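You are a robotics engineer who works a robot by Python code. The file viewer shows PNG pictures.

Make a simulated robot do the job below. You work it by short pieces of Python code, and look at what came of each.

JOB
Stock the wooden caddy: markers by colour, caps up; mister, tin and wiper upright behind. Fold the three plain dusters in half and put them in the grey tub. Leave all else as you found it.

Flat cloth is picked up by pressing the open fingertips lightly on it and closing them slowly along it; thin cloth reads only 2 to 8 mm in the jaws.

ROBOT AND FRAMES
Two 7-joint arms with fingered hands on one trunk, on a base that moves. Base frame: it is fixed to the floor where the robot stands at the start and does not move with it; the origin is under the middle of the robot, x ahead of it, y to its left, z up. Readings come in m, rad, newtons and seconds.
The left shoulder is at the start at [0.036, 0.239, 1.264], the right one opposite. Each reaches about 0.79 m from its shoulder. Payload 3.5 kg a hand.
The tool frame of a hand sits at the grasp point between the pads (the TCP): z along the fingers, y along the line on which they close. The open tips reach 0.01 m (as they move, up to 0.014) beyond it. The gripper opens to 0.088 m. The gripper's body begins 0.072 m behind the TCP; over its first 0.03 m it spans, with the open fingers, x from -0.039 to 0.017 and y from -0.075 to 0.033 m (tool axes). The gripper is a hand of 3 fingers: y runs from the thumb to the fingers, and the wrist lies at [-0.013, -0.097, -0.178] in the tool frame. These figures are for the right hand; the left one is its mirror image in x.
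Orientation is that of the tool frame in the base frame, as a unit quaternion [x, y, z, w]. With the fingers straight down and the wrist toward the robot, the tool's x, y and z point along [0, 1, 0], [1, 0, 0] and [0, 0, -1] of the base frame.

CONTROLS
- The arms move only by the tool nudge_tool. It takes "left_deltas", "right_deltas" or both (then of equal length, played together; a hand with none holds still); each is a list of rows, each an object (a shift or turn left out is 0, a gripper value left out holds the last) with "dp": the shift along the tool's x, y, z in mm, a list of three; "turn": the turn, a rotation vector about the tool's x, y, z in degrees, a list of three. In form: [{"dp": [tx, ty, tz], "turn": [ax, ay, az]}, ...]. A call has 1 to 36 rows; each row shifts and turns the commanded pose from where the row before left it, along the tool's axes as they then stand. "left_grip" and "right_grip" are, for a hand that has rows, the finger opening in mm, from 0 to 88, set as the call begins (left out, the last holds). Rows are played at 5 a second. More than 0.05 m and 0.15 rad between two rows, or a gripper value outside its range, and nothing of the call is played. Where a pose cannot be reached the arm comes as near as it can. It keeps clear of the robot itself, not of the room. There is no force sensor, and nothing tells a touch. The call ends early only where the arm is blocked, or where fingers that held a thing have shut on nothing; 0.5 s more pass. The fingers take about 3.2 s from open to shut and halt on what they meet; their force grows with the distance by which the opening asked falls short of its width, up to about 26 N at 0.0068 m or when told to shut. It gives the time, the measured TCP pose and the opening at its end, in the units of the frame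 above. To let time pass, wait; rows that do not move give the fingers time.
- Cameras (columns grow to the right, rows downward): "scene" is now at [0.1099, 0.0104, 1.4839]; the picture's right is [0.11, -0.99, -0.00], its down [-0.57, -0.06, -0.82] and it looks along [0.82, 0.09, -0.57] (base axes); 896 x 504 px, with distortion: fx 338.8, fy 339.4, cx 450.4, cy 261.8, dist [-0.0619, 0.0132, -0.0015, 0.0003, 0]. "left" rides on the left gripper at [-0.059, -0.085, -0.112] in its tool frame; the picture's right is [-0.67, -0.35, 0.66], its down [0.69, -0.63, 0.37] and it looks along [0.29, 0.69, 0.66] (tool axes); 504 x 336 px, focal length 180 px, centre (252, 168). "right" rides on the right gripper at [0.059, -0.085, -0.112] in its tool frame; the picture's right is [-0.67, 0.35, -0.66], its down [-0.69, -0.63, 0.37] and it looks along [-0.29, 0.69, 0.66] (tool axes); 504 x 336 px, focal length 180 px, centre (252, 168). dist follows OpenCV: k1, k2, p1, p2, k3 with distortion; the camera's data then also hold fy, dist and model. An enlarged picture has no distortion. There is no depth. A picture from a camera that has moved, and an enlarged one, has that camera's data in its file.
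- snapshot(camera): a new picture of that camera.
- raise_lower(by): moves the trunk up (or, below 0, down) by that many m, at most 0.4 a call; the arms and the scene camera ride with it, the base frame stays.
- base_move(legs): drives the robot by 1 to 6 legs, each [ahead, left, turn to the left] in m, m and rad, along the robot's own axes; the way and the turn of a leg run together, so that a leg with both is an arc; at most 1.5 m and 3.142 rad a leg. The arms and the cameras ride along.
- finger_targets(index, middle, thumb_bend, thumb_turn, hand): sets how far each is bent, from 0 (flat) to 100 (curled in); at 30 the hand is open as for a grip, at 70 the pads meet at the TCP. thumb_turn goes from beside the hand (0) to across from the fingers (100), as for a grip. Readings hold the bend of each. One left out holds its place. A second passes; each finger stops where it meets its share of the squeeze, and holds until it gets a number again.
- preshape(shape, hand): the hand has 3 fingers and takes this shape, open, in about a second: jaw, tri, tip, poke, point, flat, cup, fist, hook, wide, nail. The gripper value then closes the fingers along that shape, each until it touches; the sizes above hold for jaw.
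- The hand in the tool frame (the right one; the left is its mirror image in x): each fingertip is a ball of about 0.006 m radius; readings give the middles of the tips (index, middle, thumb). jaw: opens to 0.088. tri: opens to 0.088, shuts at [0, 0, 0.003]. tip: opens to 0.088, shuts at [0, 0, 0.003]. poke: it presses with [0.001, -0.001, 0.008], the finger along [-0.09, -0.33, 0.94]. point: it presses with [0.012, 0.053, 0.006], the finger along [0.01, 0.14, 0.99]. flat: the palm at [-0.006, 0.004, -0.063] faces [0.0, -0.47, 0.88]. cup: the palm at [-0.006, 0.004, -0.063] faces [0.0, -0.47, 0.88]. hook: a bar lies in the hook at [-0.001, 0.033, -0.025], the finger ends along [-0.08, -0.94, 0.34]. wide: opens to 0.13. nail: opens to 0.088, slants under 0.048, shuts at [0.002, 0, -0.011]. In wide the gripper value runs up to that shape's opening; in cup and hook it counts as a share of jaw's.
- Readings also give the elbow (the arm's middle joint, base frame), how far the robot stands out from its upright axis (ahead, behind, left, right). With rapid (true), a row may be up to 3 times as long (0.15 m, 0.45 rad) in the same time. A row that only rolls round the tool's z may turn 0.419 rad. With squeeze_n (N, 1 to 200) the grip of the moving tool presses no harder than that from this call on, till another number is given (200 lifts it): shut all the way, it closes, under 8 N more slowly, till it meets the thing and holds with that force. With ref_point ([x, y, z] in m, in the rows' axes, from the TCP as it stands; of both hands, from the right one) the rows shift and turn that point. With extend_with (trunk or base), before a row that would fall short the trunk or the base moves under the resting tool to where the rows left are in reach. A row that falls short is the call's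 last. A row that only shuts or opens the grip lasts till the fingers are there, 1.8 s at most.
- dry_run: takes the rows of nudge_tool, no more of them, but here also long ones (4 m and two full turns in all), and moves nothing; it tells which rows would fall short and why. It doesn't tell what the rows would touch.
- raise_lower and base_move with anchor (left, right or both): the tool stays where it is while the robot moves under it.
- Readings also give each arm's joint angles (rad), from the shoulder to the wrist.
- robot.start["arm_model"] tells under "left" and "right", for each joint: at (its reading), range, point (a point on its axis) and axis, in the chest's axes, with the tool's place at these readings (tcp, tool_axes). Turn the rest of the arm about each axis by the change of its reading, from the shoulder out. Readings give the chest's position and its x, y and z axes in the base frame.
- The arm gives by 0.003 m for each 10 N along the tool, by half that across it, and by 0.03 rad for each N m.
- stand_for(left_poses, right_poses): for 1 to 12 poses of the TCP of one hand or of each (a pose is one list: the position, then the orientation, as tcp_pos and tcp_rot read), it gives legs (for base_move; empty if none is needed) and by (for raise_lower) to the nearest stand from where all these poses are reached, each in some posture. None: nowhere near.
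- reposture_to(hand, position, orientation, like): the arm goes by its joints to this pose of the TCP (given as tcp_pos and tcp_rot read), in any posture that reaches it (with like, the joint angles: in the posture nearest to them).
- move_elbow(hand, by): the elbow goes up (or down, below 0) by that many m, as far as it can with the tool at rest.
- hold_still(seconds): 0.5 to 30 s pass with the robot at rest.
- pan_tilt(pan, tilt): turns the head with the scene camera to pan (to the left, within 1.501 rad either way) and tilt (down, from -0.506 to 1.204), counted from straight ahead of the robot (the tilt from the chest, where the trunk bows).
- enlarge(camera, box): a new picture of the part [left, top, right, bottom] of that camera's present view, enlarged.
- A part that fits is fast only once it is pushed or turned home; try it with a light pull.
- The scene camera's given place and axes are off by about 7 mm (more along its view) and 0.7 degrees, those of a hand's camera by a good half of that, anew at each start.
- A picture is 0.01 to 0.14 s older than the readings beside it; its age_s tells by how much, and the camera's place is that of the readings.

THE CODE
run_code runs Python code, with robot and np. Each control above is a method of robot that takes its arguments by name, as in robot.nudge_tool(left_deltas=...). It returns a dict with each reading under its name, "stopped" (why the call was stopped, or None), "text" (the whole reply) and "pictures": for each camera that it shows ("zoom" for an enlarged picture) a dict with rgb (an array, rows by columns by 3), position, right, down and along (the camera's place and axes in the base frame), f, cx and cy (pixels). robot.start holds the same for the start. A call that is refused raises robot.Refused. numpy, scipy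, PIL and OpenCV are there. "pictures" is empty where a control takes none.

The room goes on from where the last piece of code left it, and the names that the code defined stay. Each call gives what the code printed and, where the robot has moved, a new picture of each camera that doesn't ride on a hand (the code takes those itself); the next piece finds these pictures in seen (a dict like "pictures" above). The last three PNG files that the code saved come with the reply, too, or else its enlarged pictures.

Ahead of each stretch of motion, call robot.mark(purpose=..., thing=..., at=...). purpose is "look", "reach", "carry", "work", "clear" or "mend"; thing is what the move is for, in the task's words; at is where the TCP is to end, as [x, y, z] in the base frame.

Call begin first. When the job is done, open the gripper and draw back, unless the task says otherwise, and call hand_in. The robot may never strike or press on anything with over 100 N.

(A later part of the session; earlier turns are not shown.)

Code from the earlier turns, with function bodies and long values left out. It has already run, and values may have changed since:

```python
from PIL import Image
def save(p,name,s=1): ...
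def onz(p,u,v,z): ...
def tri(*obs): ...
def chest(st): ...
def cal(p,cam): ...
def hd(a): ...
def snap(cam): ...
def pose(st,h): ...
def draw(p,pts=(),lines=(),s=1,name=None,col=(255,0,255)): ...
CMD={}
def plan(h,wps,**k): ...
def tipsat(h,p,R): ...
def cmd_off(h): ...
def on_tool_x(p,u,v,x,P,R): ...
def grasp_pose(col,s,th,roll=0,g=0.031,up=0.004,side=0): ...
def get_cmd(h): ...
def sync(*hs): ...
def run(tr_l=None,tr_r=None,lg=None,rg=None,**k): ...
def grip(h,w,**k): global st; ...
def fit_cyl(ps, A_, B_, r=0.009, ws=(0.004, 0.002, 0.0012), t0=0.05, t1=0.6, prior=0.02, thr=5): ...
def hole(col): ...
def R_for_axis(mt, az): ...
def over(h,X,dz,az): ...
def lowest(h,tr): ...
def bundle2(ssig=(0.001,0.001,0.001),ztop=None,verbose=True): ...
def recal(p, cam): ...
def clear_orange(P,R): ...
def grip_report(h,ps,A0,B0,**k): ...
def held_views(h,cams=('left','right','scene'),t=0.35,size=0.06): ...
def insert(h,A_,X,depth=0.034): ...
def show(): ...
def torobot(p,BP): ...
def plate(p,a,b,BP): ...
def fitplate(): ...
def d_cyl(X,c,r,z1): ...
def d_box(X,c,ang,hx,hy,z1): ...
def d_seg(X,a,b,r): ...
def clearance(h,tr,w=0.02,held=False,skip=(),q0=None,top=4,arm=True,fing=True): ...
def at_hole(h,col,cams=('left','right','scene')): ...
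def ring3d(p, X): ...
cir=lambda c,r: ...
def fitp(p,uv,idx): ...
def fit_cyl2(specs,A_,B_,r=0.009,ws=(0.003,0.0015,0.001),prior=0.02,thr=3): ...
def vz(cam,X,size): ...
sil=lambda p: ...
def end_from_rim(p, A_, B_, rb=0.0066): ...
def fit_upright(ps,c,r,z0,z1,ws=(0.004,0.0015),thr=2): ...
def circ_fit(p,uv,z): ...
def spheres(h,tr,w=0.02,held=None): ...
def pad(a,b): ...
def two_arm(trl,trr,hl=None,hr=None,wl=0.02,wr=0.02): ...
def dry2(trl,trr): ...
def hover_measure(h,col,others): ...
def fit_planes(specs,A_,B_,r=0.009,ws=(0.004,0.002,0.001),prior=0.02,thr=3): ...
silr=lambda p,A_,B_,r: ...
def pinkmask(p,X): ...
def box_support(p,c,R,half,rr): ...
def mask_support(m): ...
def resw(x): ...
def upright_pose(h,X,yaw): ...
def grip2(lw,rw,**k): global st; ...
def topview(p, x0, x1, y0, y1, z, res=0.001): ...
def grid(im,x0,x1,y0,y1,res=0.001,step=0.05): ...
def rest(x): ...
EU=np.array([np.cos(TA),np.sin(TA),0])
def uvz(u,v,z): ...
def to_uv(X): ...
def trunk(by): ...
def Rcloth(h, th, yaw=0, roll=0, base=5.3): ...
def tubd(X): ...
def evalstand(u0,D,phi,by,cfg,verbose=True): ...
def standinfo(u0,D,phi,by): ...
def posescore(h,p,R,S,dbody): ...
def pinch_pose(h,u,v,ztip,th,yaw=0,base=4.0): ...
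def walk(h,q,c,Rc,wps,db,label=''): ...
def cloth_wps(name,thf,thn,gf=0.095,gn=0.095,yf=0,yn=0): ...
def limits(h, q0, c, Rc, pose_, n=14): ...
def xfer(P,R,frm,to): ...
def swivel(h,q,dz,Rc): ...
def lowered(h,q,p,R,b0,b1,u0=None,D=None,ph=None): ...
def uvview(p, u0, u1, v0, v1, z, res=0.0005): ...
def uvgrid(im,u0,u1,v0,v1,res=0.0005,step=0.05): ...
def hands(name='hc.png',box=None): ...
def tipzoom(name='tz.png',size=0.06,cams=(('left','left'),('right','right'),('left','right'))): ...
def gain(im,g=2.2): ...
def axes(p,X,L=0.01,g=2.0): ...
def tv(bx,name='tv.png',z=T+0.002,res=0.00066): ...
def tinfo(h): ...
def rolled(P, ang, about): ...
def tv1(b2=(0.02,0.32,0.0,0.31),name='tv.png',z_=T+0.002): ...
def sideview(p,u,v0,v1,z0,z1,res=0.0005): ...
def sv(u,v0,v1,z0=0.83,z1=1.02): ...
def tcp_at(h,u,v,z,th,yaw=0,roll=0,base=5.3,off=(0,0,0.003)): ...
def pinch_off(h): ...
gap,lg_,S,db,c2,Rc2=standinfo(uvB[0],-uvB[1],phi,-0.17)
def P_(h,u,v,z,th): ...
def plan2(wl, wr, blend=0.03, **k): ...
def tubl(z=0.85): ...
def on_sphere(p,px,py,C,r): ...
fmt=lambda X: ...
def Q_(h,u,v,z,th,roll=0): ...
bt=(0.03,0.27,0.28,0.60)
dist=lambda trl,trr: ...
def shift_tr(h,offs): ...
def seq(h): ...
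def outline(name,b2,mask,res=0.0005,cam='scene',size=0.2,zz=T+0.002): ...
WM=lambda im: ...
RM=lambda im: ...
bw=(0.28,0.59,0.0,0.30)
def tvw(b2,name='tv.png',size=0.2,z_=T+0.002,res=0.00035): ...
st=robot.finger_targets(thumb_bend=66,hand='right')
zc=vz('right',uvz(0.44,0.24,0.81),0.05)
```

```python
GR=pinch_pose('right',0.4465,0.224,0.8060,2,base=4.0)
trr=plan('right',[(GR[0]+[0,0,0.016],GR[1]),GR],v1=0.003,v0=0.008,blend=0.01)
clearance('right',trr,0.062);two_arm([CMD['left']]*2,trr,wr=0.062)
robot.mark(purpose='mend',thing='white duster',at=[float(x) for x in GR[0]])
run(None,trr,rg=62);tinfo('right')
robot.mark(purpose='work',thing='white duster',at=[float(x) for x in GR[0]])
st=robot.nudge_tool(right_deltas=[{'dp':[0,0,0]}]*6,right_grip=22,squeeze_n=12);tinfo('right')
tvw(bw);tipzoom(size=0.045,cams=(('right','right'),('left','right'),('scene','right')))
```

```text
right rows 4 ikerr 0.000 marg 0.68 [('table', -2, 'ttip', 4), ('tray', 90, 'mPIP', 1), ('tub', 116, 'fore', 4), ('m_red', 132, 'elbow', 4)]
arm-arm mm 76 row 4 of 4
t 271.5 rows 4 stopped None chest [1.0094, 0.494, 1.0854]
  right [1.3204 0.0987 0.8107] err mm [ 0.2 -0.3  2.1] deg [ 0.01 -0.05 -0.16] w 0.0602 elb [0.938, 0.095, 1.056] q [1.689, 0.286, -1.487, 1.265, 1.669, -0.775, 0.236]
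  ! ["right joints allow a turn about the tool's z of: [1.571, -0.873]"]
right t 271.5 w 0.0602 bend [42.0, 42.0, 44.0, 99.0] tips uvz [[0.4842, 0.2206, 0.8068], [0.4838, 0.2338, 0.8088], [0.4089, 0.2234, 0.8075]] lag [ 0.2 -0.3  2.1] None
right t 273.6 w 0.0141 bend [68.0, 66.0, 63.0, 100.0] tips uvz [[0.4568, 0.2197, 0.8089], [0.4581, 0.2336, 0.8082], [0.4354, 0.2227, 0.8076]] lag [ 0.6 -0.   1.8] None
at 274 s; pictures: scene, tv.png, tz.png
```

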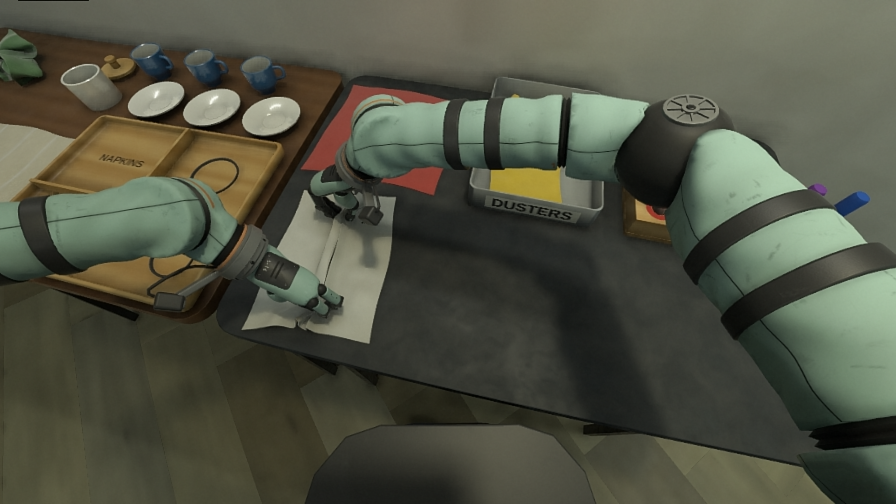

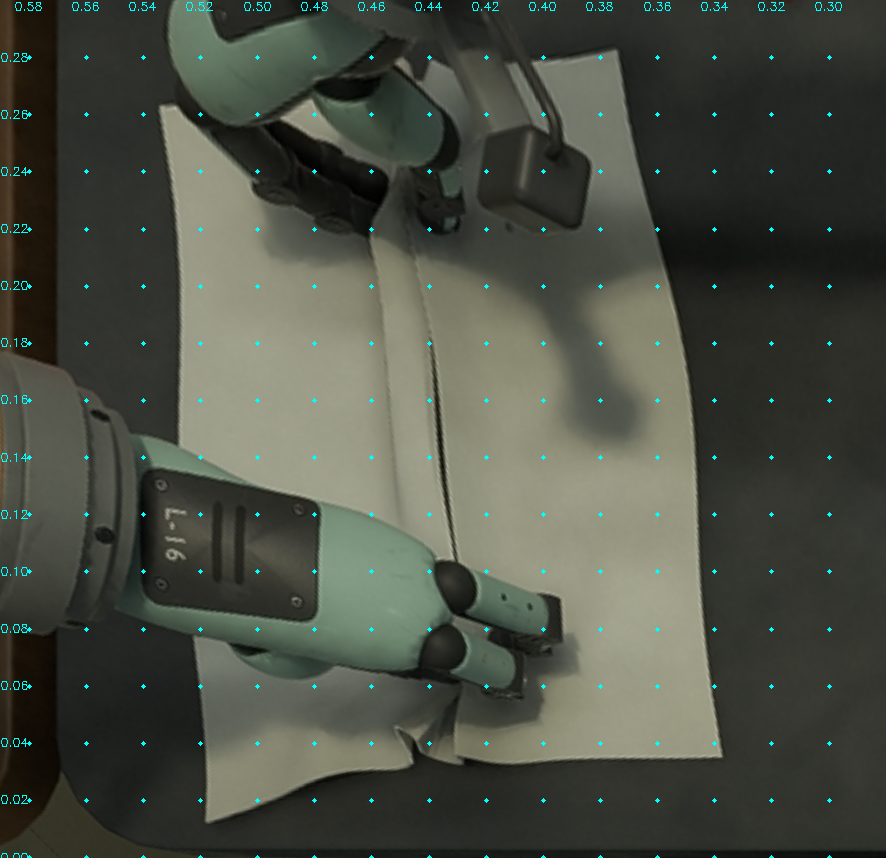

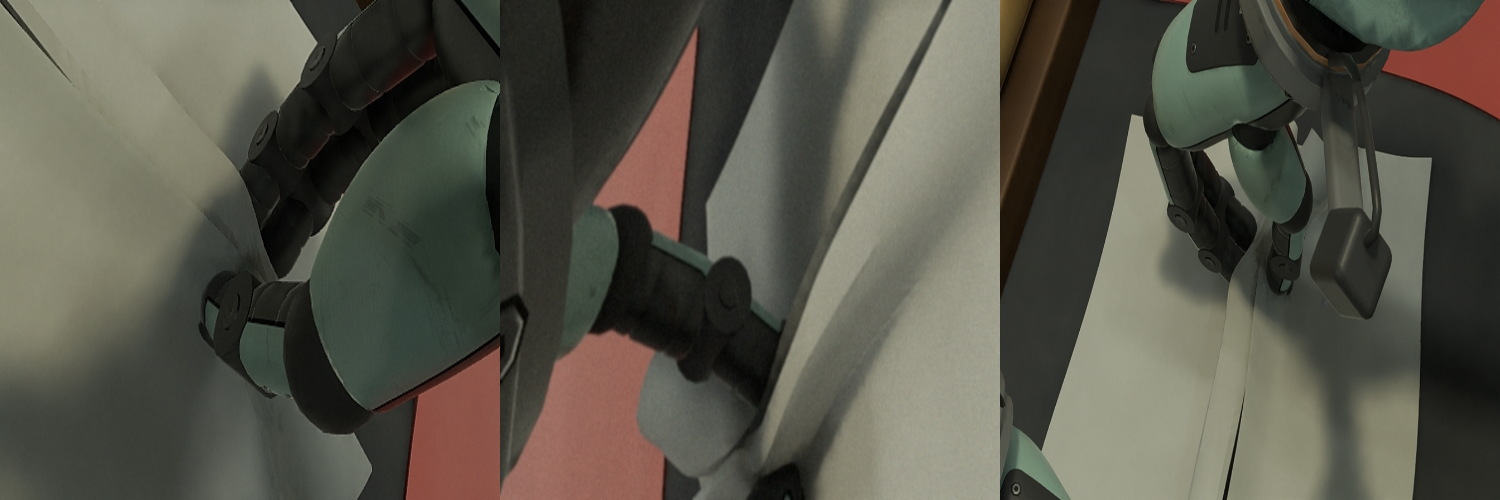

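```python
st=robot.nudge_tool(right_deltas=[{'dp':[0,0,0]}]*3,right_grip=0,squeeze_n=12);tinfo('right');print(st['right_fingertips'])
ft=np.array(st['right_fingertips'])
if ft[0,1]-ft[2,1]>0.009 and not st['stopped']:
    OFF={h:pinch_off(h) for h in('left','right')}
    for h in OFF: print(h,fmt(pose(st,h)[0]+pose(st,h)[1]@OFF[h]))
    wl=[(CMD['left'][0]+[0,0,0.05],CMD['left'][1])];wr=[(CMD['right'][0]+[0,0,0.05],CMD['right'][1])]
    trl,trr=plan2(wl,wr,v=0.02,v0=0.005,v1=0.008)
    robot.mark(purpose='work',thing='white duster',at=[float(x) for x in trr[-1][0]])
    run(trl,trr);tinfo('left');tinfo('right')
hands();za=vz('scene',uvz(0.43,0.15,0.83),0.15);save(za,'a.png',1.5)
```

```text
right t 274.9 w 0.009 bend [70.0, 70.0, 65.0, 100.0] tips uvz [[0.454, 0.2189, 0.8082], [0.4521, 0.2331, 0.8081], [0.4379, 0.2238, 0.8094]] lag [0.4 0.2 1.6] None
[[0.0051, 0.007, 0.002], [-0.0092, 0.0054, 0.0026], [-0.0003, -0.009, 0.0005]]
left [0.421 0.068 0.808]
right [0.445 0.225 0.809]
t 276.5 rows 5 stopped None chest [1.01, 0.493, 1.0852]
  left [1.2819 0.2534 0.8569] err mm [ 1.1 -1.6 -0.7] deg [-0.06 -0.15  0.1 ] w 0.0083 elb [1.55, 0.478, 1.104] q [1.175, 1.527, -1.127, 2.3, 2.3, -1.026, -0.75]
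  right [1.3204 0.0985 0.8591] err mm [ 0.2 -0.5  0.5] deg [ 0.01 -0.05 -0.16] w 0.0038 elb [0.933, 0.09, 1.084] q [1.766, 0.333, -1.442, 1.325, 1.738, -0.852, 0.279]
  ! ["left joints allow a turn about the tool's z of: [1.571, -0.524]", "right joints allow a turn about the tool's z of: [1.222, -0.873]"]
left t 276.5 w 0.0083 bend [70.0, 70.0, 68.0, 100.0] tips uvz [[0.4157, 0.0606, 0.8548], [0.4137, 0.0755, 0.8562], [0.4275, 0.0677, 0.856]] lag [ 1.1 -1.6 -0.7] None
right t 276.5 w 0.0038 bend [71.0, 70.0, 67.0, 100.0] tips uvz [[0.4523, 0.2195, 0.8562], [0.4506, 0.2334, 0.8562], [0.4381, 0.2244, 0.857]] lag [ 0.2 -0.5  0.5] None
at 277 s; pictures: scene, hc.png, a.png
```

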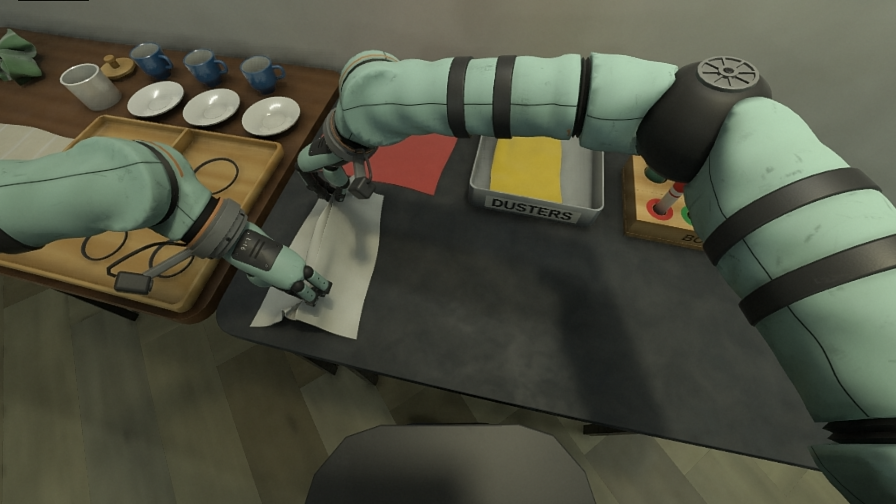

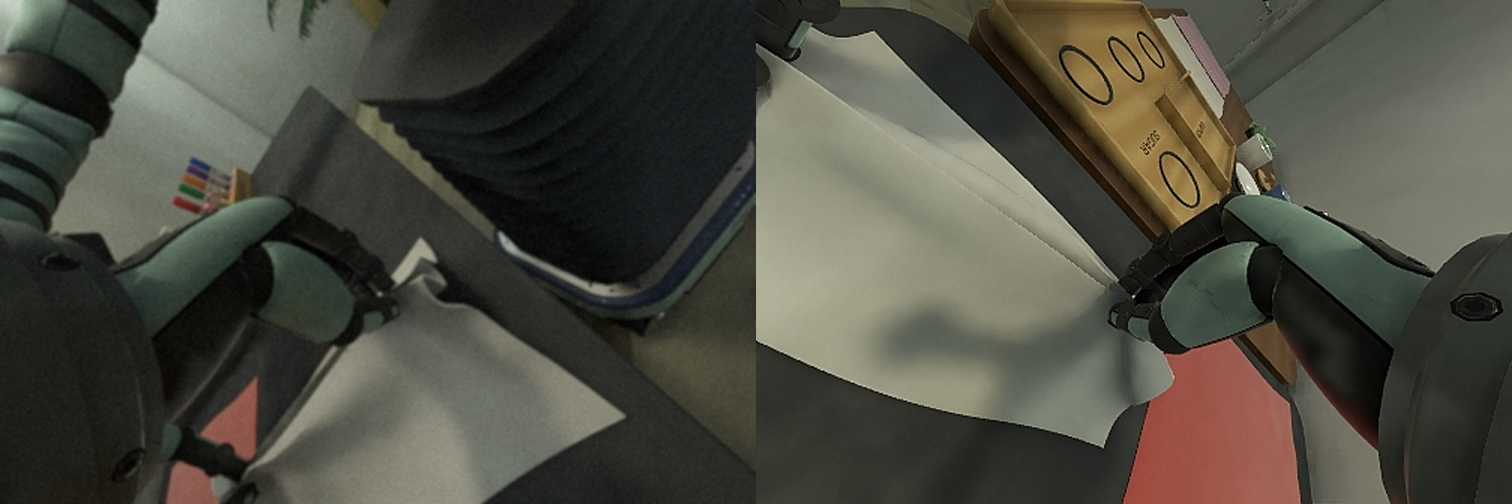

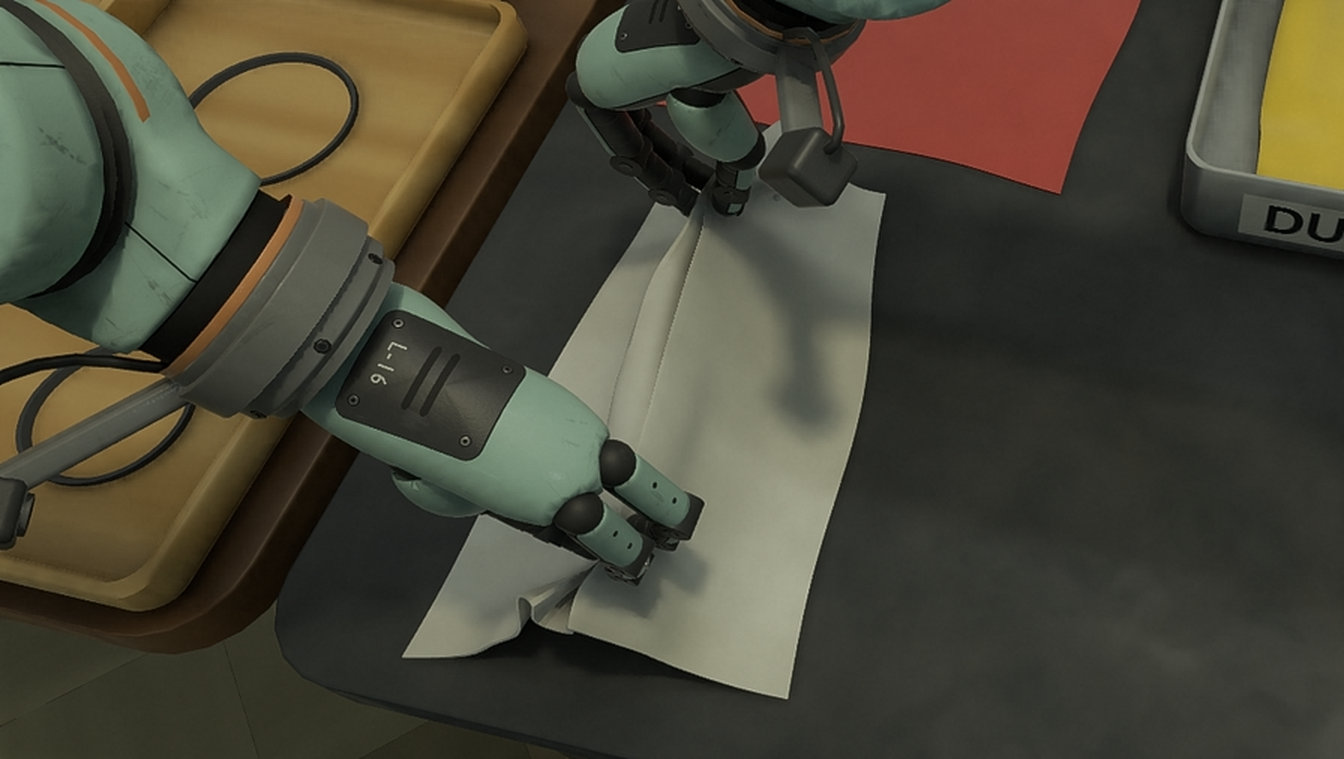

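```python
OFF={h:pinch_off(h) for h in('left','right')};VL,VR=0.352,0.512
c,Rc=chest(st)
for th in(22,25,28):
    walk('right',np.array(st['right_joint angles']),c,Rc,[Q_('right',0.31,VR,0.945,th),Q_('right',0.31,VR,0.905,th),Q_('right',0.25,VR,0.885,th-4),Q_('right',0.135,VR,0.835,18)],db,str(th))
wl=[Q_('left',0.415,0.085,0.935,2),Q_('left',0.345,0.30,0.945,3),Q_('left',0.315,VL,0.94,3)]
wr=[Q_('right',0.432,0.244,0.935,4),Q_('right',0.348,0.46,0.945,22),Q_('right',0.315,VR,0.94,27)]
trl,trr=plan2(wl,wr,v=0.035,blend=0.06)
ql=clearance('left',trl,0.0);qr=clearance('right',trr,0.0);two_arm(trl,trr);print(dist(trl,trr),ql,qr)
if dry2(trl,trr):
    robot.mark(purpose='carry',thing='white duster',at=[float(x) for x in trr[-1][0]])
    run(trl,trr);tinfo('left');tinfo('right');hands()
    za=vz('scene',uvz(0.25,0.44,0.87),0.15);draw(za,lines=tubl(),s=1.5,name='a.png')
```

```text
22 r ERR0.010 0.69/0.3/b152/wall77 | ERR0.011 0.68/0.3/b154/tub62 | ERR0.005 0.62/0.2/b155/tub29 | 0.64/0.5/b146/tub18
25 r 0.65/0.2/b148/wall77 | 0.63/0.2/b151/tub62 | 0.75/0.4/b160/tub29 | 0.69/0.6/b147/tub18
28 r 0.77/0.5/b157/wall77 | 0.76/0.5/b159/tub61 | 0.83/0.6/b161/tub29 | 0.69/0.7/b147/tub17
left rows 15 ikerr 0.000 marg 0.22 [('table', 48, 'ttip', 0), ('tub', 98, 'itip', 15), ('tray', 117, 'cam', 0), ('wall', 191, 'wrist', 15)]
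right rows 15 ikerr 0.000 marg 0.35 [('table', 49, 'ttip', 0), ('wall', 78, 'mtip', 15), ('tub', 99, 'ttip', 15), ('tray', 103, 'mPIP', 0)]
arm-arm mm 52 row 15 of 15
[0.1606, 0.1606, 0.1604, 0.1602, 0.16, 0.1599, 0.1598, 0.1598, 0.1598, 0.1599, 0.1599, 0.16, 0.16, 0.16, 0.16, 0.16] [ 1.7069  0.6002 -1.1626  0.9813  2.5223 -1.5573 -0.6744] [ 1.7814  0.3156 -1.1137  0.3878  2.0308 -1.0554 -0.902 ]
t 279.9 rows 15 stopped None chest [1.0088, 0.4915, 1.0863]
  left [ 1.2023 -0.0417  0.9418] err mm [-0.1 -2.4  0.6] deg [-0.    0.06  0.05] w 0.008 elb [1.387, 0.241, 1.1] q [1.707, 0.607, -1.159, 0.995, 2.52, -1.557, -0.668]
  right [ 1.2183 -0.2015  0.942 ] err mm [ 0.7 -3.6  0.2] deg [-0.18 -0.08 -0.03] w 0.0038 elb [0.939, 0.093, 1.098] q [1.777, 0.314, -1.068, 0.393, 1.983, -1.063, -0.892]
  ! ["left joints allow a turn about the tool's z of: [0.349, -2.618]", "right joints allow a turn about the tool's z of: [0.349, 0.0]"]
left t 279.9 w 0.008 bend [70.0, 70.0, 68.0, 100.0] tips uvz [[0.3084, 0.3486, 0.9388], [0.3075, 0.3623, 0.9411], [0.3208, 0.3542, 0.9417]] lag [-0.1 -2.4  0.6] None
right t 279.9 w 0.0038 bend [71.0, 70.0, 67.0, 100.0] tips uvz [[0.3227, 0.5104, 0.9371], [0.3214, 0.523, 0.9431], [0.3082, 0.5149, 0.9408]] lag [ 0.7 -3.6  0.2] None
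at 281 s; pictures: scene, hc.png, a.png
```

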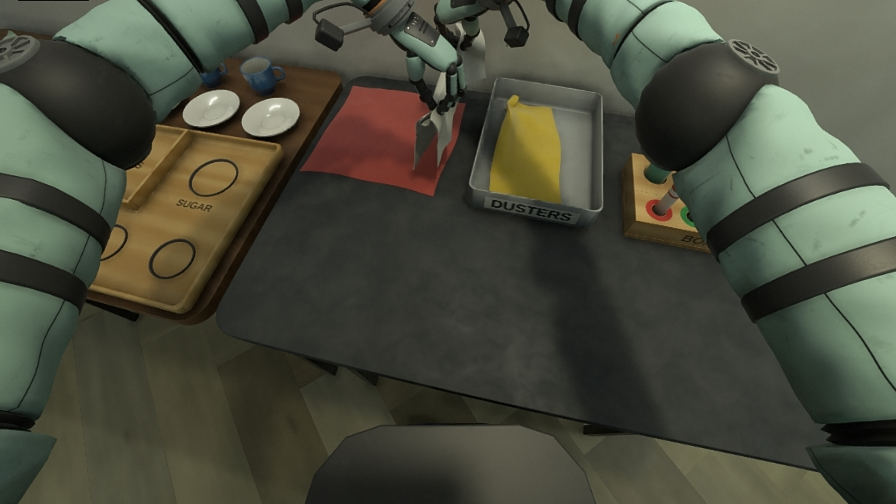

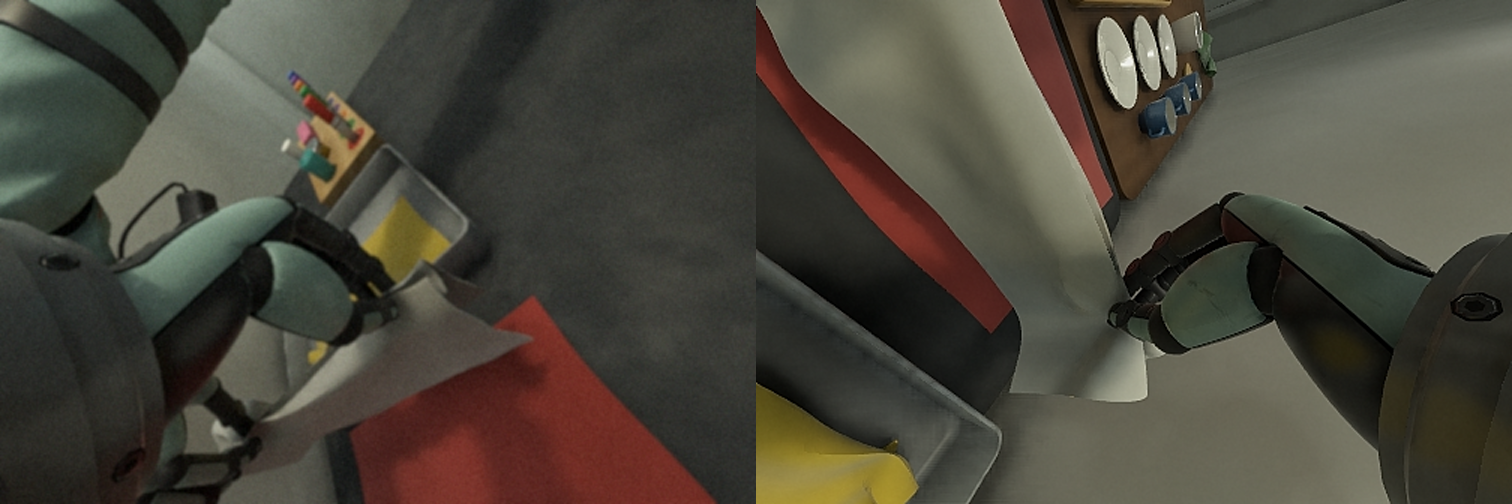

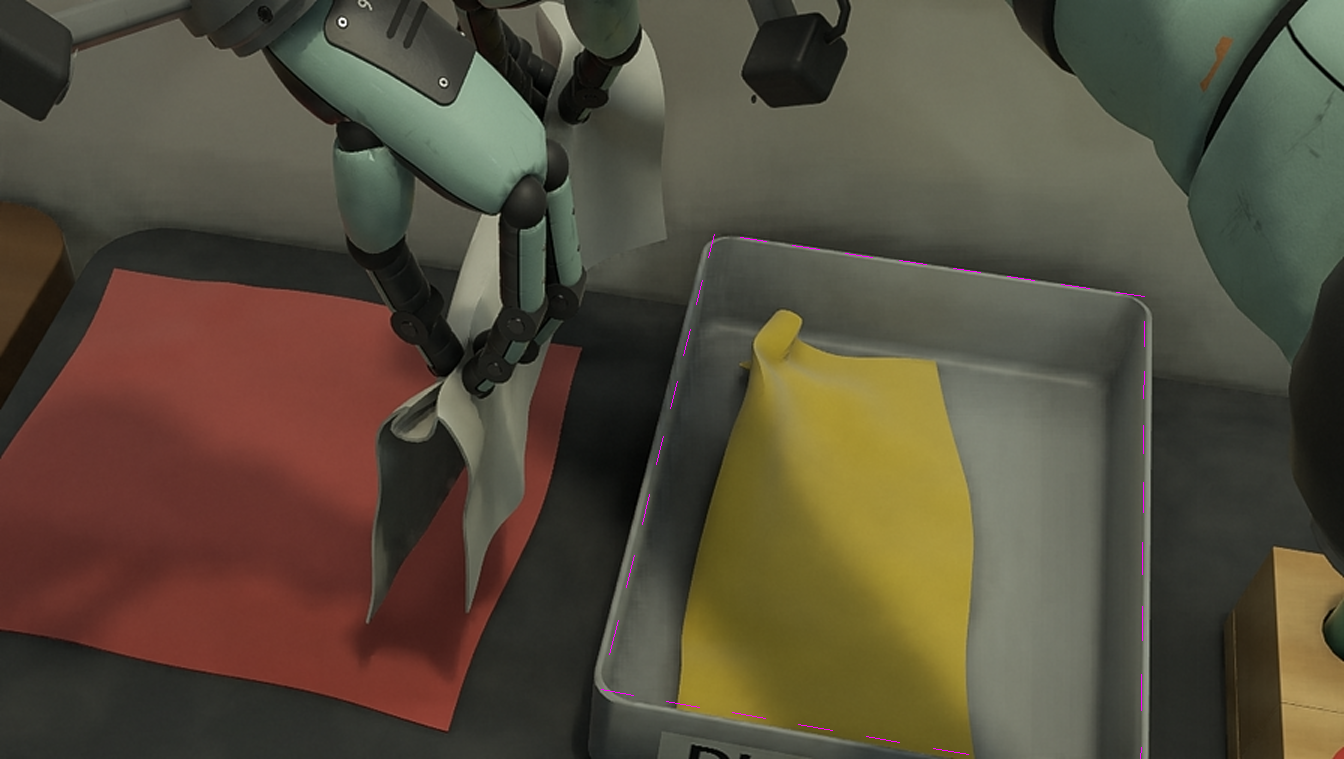

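```python
pL,pR=cal(snap('left'),'left'),cal(snap('right'),'right')
Cl=pose(st,'left')[0]+pose(st,'left')[1]@OFF['left'];Cr=pose(st,'right')[0]+pose(st,'right')[1]@OFF['right'];print(fmt(Cl),fmt(Cr))
for nm,a,(p,b),C in(('near+',(368,622),(pL,(533,339)),Cl),('near-',(468,612),(pL,(490,293)),Cl),('far-',(666,239),(pR,(254,392)),Cr)):
    X,e=tri((za,a[0]/1.5,a[1]/1.5),(p,b[0]/1.5,b[1]/1.5));print(nm,fmt(X),e.round(4),np.linalg.norm(X-C).round(3))
print('far+',[fmt(X) for X in on_sphere(pL,303/1.5,462/1.5,Cr,0.095)])
zb=vz('left',uvz(0.32,0.47,0.89),0.1);Image.fromarray(gain(zb['rgb'],1.5)).resize((1008,672),Image.LANCZOS).save('b.png')
```

```text
[0.315 0.354 0.941] [0.315 0.516 0.94 ]
near+ [0.349 0.32  0.837] [0.0002 0.0002] 0.115
near- [0.309 0.321 0.849] [0.0021 0.0021] 0.097
far- [0.268 0.549 0.866] [0.0005 0.0005] 0.094
far+ [array([0.361, 0.433, 0.949]), array([0.323, 0.564, 0.859])]
at 281 s; pictures: b.png
```

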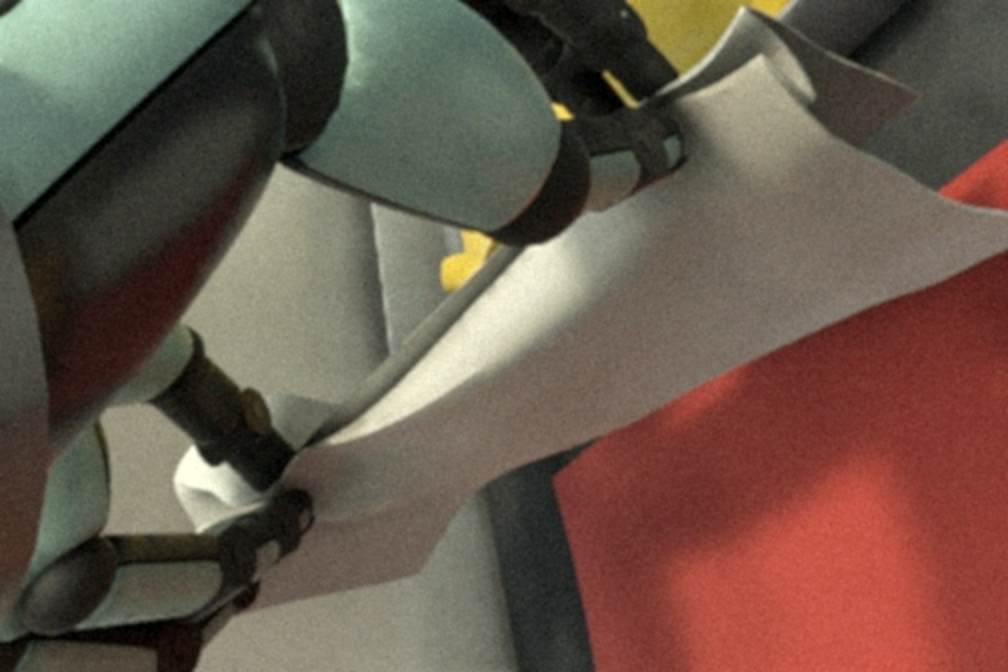

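```python
VL,VR=0.352,0.513
wl=[Q_('left',0.317,VL,0.913,3),Q_('left',0.268,VL,0.895,3),Q_('left',0.222,VL,0.876,4),Q_('left',0.175,VL,0.851,5),Q_('left',0.130,VL,0.829,7)]
wr=[Q_('right',0.317,VR-0.001,0.897,27),Q_('right',0.270,VR,0.886,25),Q_('right',0.226,VR,0.878,22),Q_('right',0.184,VR,0.854,20),Q_('right',0.141,VR,0.830,19)]
trl,trr=plan2(wl,wr,v=0.02,blend=0.03)
ql=clearance('left',trl,0.0);qr=clearance('right',trr,0.0,top=5);two_arm(trl,trr);print(dist(trl,trr),ql,qr)
if dry2(trl,trr):
    robot.mark(purpose='carry',thing='white duster',at=[float(x) for x in trr[-1][0]])
    run(trl,trr);tinfo('left');tinfo('right');hands();P3=tv(bt,z=0.812)
```

```text
left rows 15 ikerr 0.000 marg 0.35 [('table', 20, 'itip', 15), ('tub', 24, 'ttip', 8), ('caddy', 95, 'mPIP', 15), ('mister', 116, 'mPIP', 15)]
right rows 15 ikerr 0.000 marg 0.35 [('table', 21, 'itip', 15), ('tub', 22, 'itip', 8), ('m_red', 28, 'fore', 15), ('mister', 40, 'fore', 15), ('m_green', 46, 'fore', 15)]
arm-arm mm 47 row 3 of 15
[0.16, 0.16, 0.1602, 0.1607, 0.1609, 0.1611, 0.1612, 0.1611, 0.161, 0.1611, 0.1612, 0.1612, 0.1613, 0.1613, 0.1614, 0.1614] [ 1.6594  0.1196 -1.2436  0.7316  2.2079 -1.1709 -0.7481] [ 1.4143  0.7084 -1.005   0.7842  2.1014 -1.1097 -0.9967]
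t 284.7 rows 15 stopped None chest [1.0076, 0.4909, 1.085]
  left [ 1.0174 -0.0592  0.8295] err mm [-0.8 -2.9 -0.6] deg [ 0.2  -0.31  0.08] w 0.0064 elb [1.253, 0.211, 1.046] q [1.682, 0.12, -1.276, 0.726, 2.243, -1.164, -0.749]
  right [ 1.0442 -0.2152  0.832 ] err mm [-0.2  0.  -0.1] deg [ 0.09  0.19 -0.24] w 0.0035 elb [0.788, 0.067, 1.033] q [1.426, 0.731, -1.038, 0.824, 2.107, -1.093, -0.969]
  ! ["left joints allow a turn about the tool's z of: [0.175, -0.524]", "right joints allow a turn about the tool's z of: [0.524, -0.175]"]
left t 284.7 w 0.0064 bend [70.0, 70.0, 68.0, 100.0] tips uvz [[0.1246, 0.3477, 0.8253], [0.1234, 0.3624, 0.8278], [0.1374, 0.3529, 0.8285]] lag [-0.8 -2.9 -0.6] None
right t 284.7 w 0.0035 bend [71.0, 71.0, 67.0, 100.0] tips uvz [[0.1481, 0.5073, 0.8276], [0.1461, 0.5212, 0.8317], [0.1336, 0.5122, 0.8307]] lag [-0.2  0.  -0.1] None
at 285 s; pictures: scene, hc.png, tv.png
```

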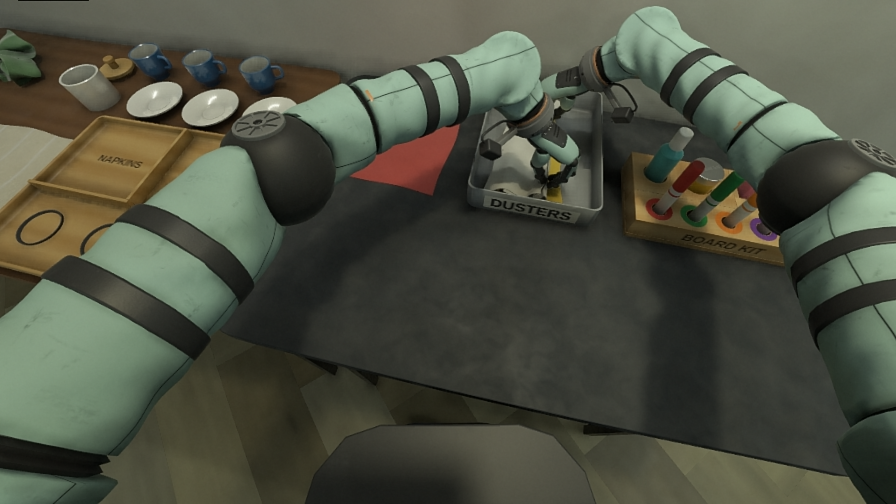

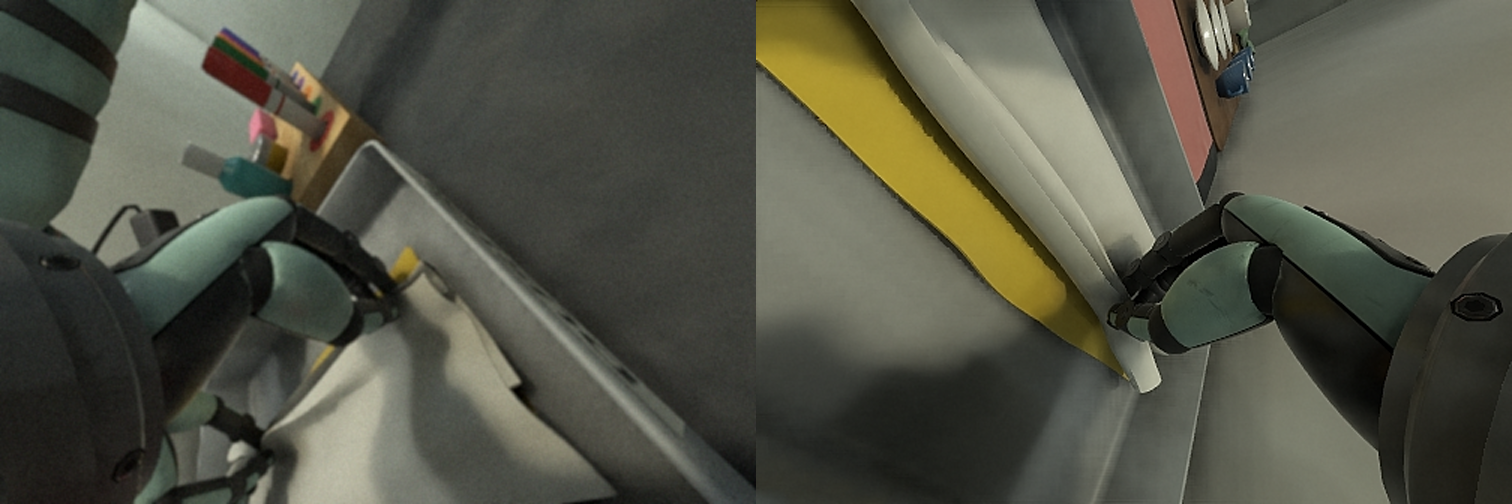

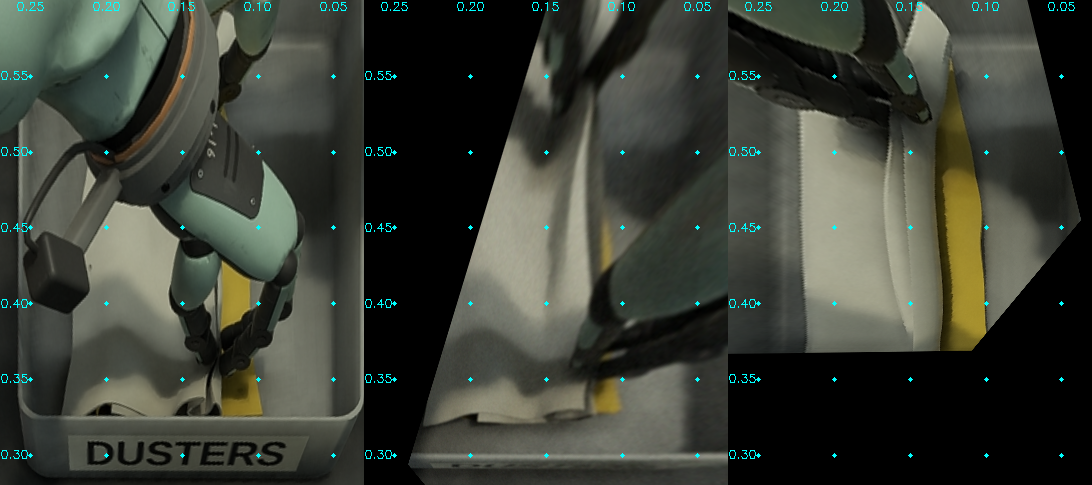

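```python
zb=vz('left',uvz(0.185,0.345,0.815),0.055);Image.fromarray(gain(zb['rgb'],1.6)).resize((1008,672),Image.LANCZOS).save('b.png')
za=vz('scene',uvz(0.17,0.38,0.82),0.08);save(za,'a.png',1.3)
pL=cal(snap('left'),'left')
print('top',fmt(onz(pL,616/1.5,494/1.5,0.812)),'bottom',fmt(onz(pL,522/1.5,386/1.5,0.81)))
```

```text
top [0.231 0.319 0.812] bottom [0.197 0.323 0.81 ]
at 285 s; pictures: b.png, a.png
```

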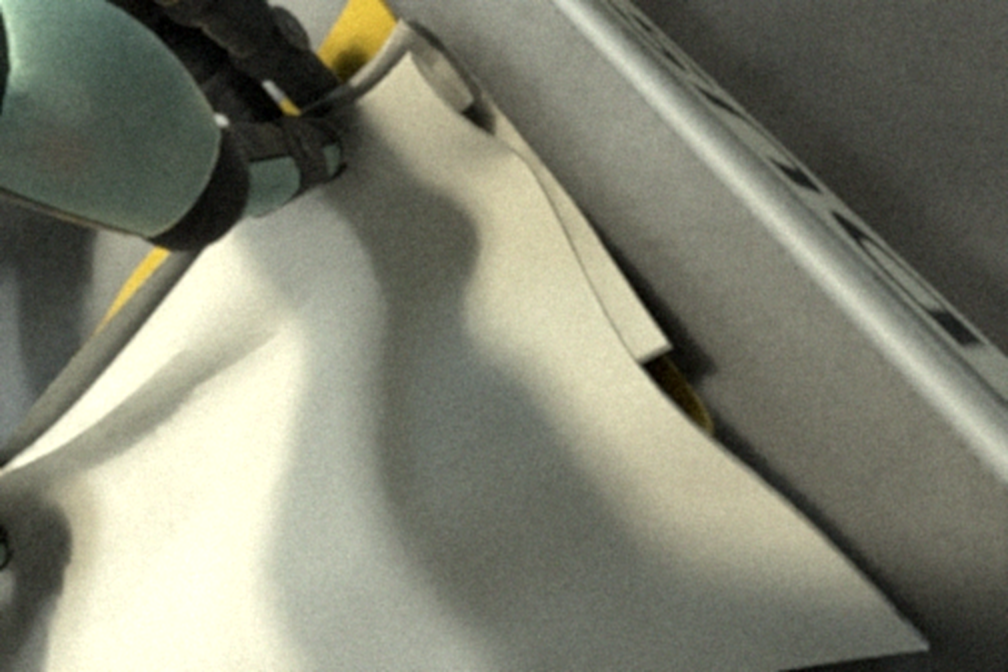

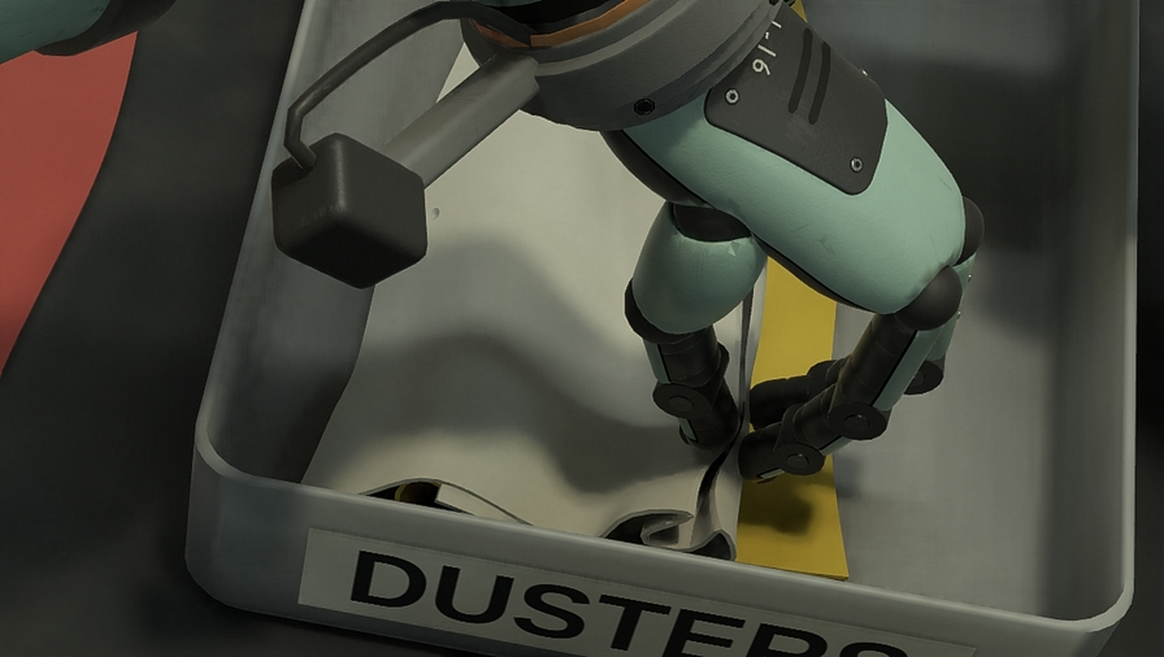

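```python
wl=[Q_('left',0.122,VL,0.826,7,4),Q_('left',0.097,VL,0.8255,8,10)]
wr=[Q_('right',0.133,VR,0.827,19),Q_('right',0.114,VR,0.828,19)]
trl,trr=plan2(wl,wr,v=0.007,v0=0.004,v1=0.004,blend=0.01)
print(len(trl),trl[-1][1][:,2]@EU,np.c_[to_uv(tipsat('left',*trl[-1])),tipsat('left',*trl[-1])[:,2]].round(3))
ql=clearance('left',trl,0.016);qr=clearance('right',trr,0.026,top=5)
wl=[Q_('left',0.122,VL,0.826,7,-4),Q_('left',0.097,VL,0.8255,8,-10)]
trl,trr=plan2(wl,wr,v=0.007,v0=0.004,v1=0.004,blend=0.01)
print(len(trl),trl[-1][1][:,2]@EU);ql=clearance('left',trl,0.016)
```

```text
9 -0.17195824553872413 [[0.092 0.345 0.823]
 [0.091 0.36  0.826]
 [0.105 0.35  0.824]]
left rows 8 ikerr 0.000 marg 0.49 [('table', 14, 'ttip', 8), ('tub', 16, 'mPIP', 8), ('caddy', 68, 'mPIP', 8), ('mister', 89, 'mPIP', 8)]
right rows 8 ikerr 0.000 marg 0.72 [('table', 18, 'itip', 4), ('m_red', 26, 'fore', 4), ('tub', 28, 'tIP', 8), ('mister', 32, 'fore', 8), ('m_green', 33, 'fore', 8)]
9 0.17195824553872427
left rows 8 ikerr 0.000 marg 0.26 [('tub', -2, 'mPIP', 8), ('table', 14, 'itip', 8), ('caddy', 54, 'mPIP', 8), ('mister', 78, 'mPIP', 8)]
at 285 s; pictures: none, as the robot has not moved
```

```python
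wl=[Q_('left',0.122,VL,0.826,7,4),Q_('left',0.095,VL,0.8255,8,10)]
trl,trr=plan2(wl,wr,v=0.007,v0=0.004,v1=0.004,blend=0.01)
if dry2(trl,trr):
    robot.mark(purpose='work',thing='white duster',at=[float(x) for x in trl[-1][0]])
    run(trl,trr,lg=16,rg=26);tinfo('left');tinfo('right');hands()
    za=vz('scene',uvz(0.15,0.42,0.82),0.11);save(za,'a.png',1.3)
```

```text
t 287.4 rows 8 stopped None chest [1.0077, 0.4908, 1.0847]
  left [ 0.9845 -0.0614  0.8256] err mm [ 1.  -1.9 -0.7] deg [ 0.05 -0.11 -0.2 ] w 0.0147 elb [1.248, 0.216, 1.023] q [1.606, 0.084, -1.175, 0.709, 2.251, -1.058, -0.89]
  right [ 1.0176 -0.2183  0.8299] err mm [ 0.  -0.6 -0.2] deg [ 0.09  0.19 -0.24] w 0.0243 elb [0.769, 0.068, 1.035] q [1.408, 0.794, -1.061, 0.852, 2.166, -1.091, -1.012]
  ! ["left joints allow a turn about the tool's z of: [0.175, -0.524]", "right joints allow a turn about the tool's z of: [0.524, -0.175]"]
left t 287.4 w 0.0147 bend [63.0, 63.0, 63.0, 100.0] tips uvz [[0.0824, 0.3483, 0.8242], [0.0836, 0.3627, 0.8262], [0.1122, 0.3526, 0.8209]] lag [ 1.  -1.9 -0.7] None
right t 287.4 w 0.0243 bend [58.0, 59.0, 59.0, 100.0] tips uvz [[0.1349, 0.508, 0.8248], [0.1343, 0.5214, 0.83], [0.096, 0.5128, 0.8273]] lag [ 0.  -0.6 -0.2] None
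at 287 s; pictures: scene, hc.png, a.png
```

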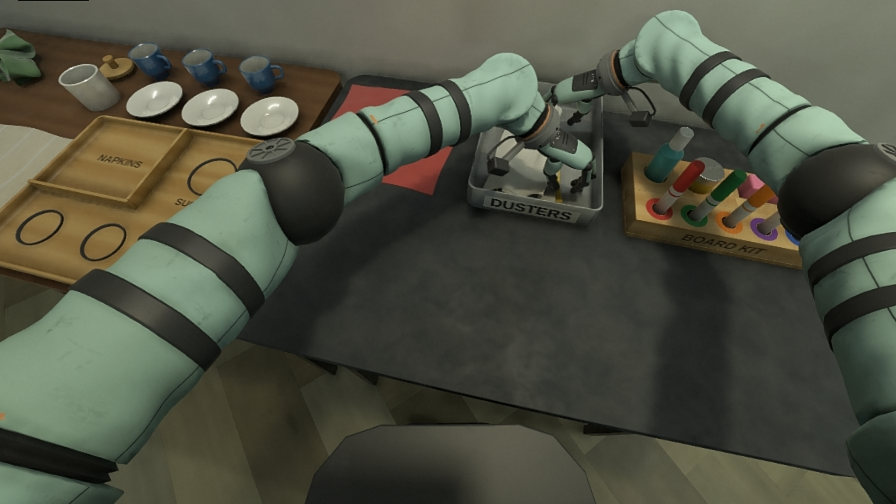

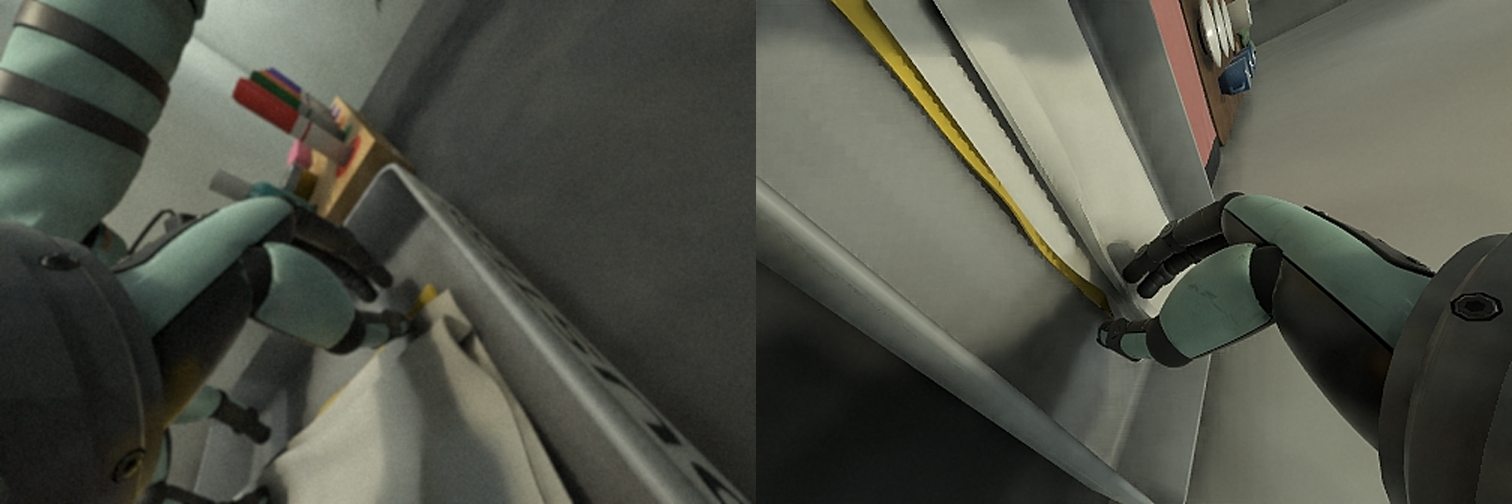

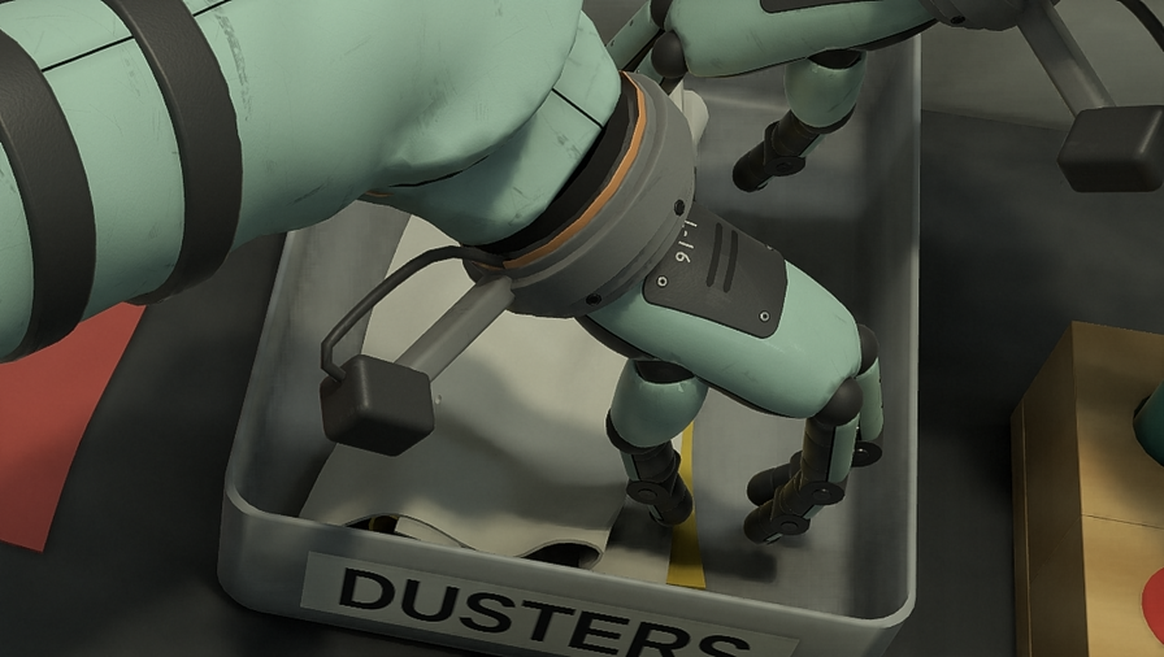

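```python
def thumb_at(h,u,v,z,th,roll):
    R=Q_(h,0,0,0,th,roll)[1];return uvz(u,v,z)-R@np.array(st[h+'_fingertips'][2]),R
wl=[thumb_at('left',0.116,0.352,0.840,8,10),thumb_at('left',0.166,0.352,0.838,7,10),thumb_at('left',0.167,0.352,0.8207,7,10)]
wr=[thumb_at('right',0.102,0.512,0.843,19,0),thumb_at('right',0.166,0.510,0.840,19,-6),thumb_at('right',0.167,0.510,0.8207,19,-8)]
trl,trr=plan2(wl,wr,v=0.018,v0=0.008,v1=0.004,blend=0.012)
clearance('left',trl,0.016);clearance('right',trr,0.026,top=5);two_arm(trl,trr);print(dry2(trl,trr))
for h,tr in(('left',trl),('right',trr)): print(np.c_[to_uv(tipsat(h,*tr[-1])),tipsat(h,*tr[-1])[:,2]].round(4))
clearance('right',[trr[-1],thumb_at('right',0.135,0.510,0.8207,19,-8)],0.026,top=5)
zc=vz('right',uvz(0.16,0.45,0.815),0.09);Image.fromarray(gain(zc['rgb'],1.3)).resize((1008,672),Image.LANCZOS).save('c.png');P3=tv(bt,z=0.816)
```

```text
left rows 8 ikerr 0.000 marg 0.48 [('table', 14, 'ttip', 8), ('tub', 15, 'mPIP', 0), ('caddy', 66, 'mPIP', 0), ('mister', 87, 'mPIP', 0)]
right rows 8 ikerr 0.000 marg 0.67 [('table', 14, 'ttip', 8), ('m_red', 16, 'fore', 8), ('tub', 24, 'mPIP', 8), ('mister', 32, 'fore', 0), ('m_green', 35, 'fore', 0)]
arm-arm mm 49 row 6 of 8
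True
[[0.1373 0.3477 0.8242]
 [0.1385 0.3621 0.826 ]
 [0.167  0.352  0.8207]]
[[0.2059 0.505  0.8237]
 [0.2045 0.5184 0.8288]
 [0.167  0.51   0.8207]]
right rows 1 ikerr 0.000 marg 0.64 [('m_red', 11, 'fore', 1), ('table', 14, 'ttip', 0), ('mister', 22, 'fore', 1), ('tub', 24, 'mPIP', 0), ('m_green', 27, 'fore', 1)]
at 287 s; pictures: scene, c.png, tv.png
```

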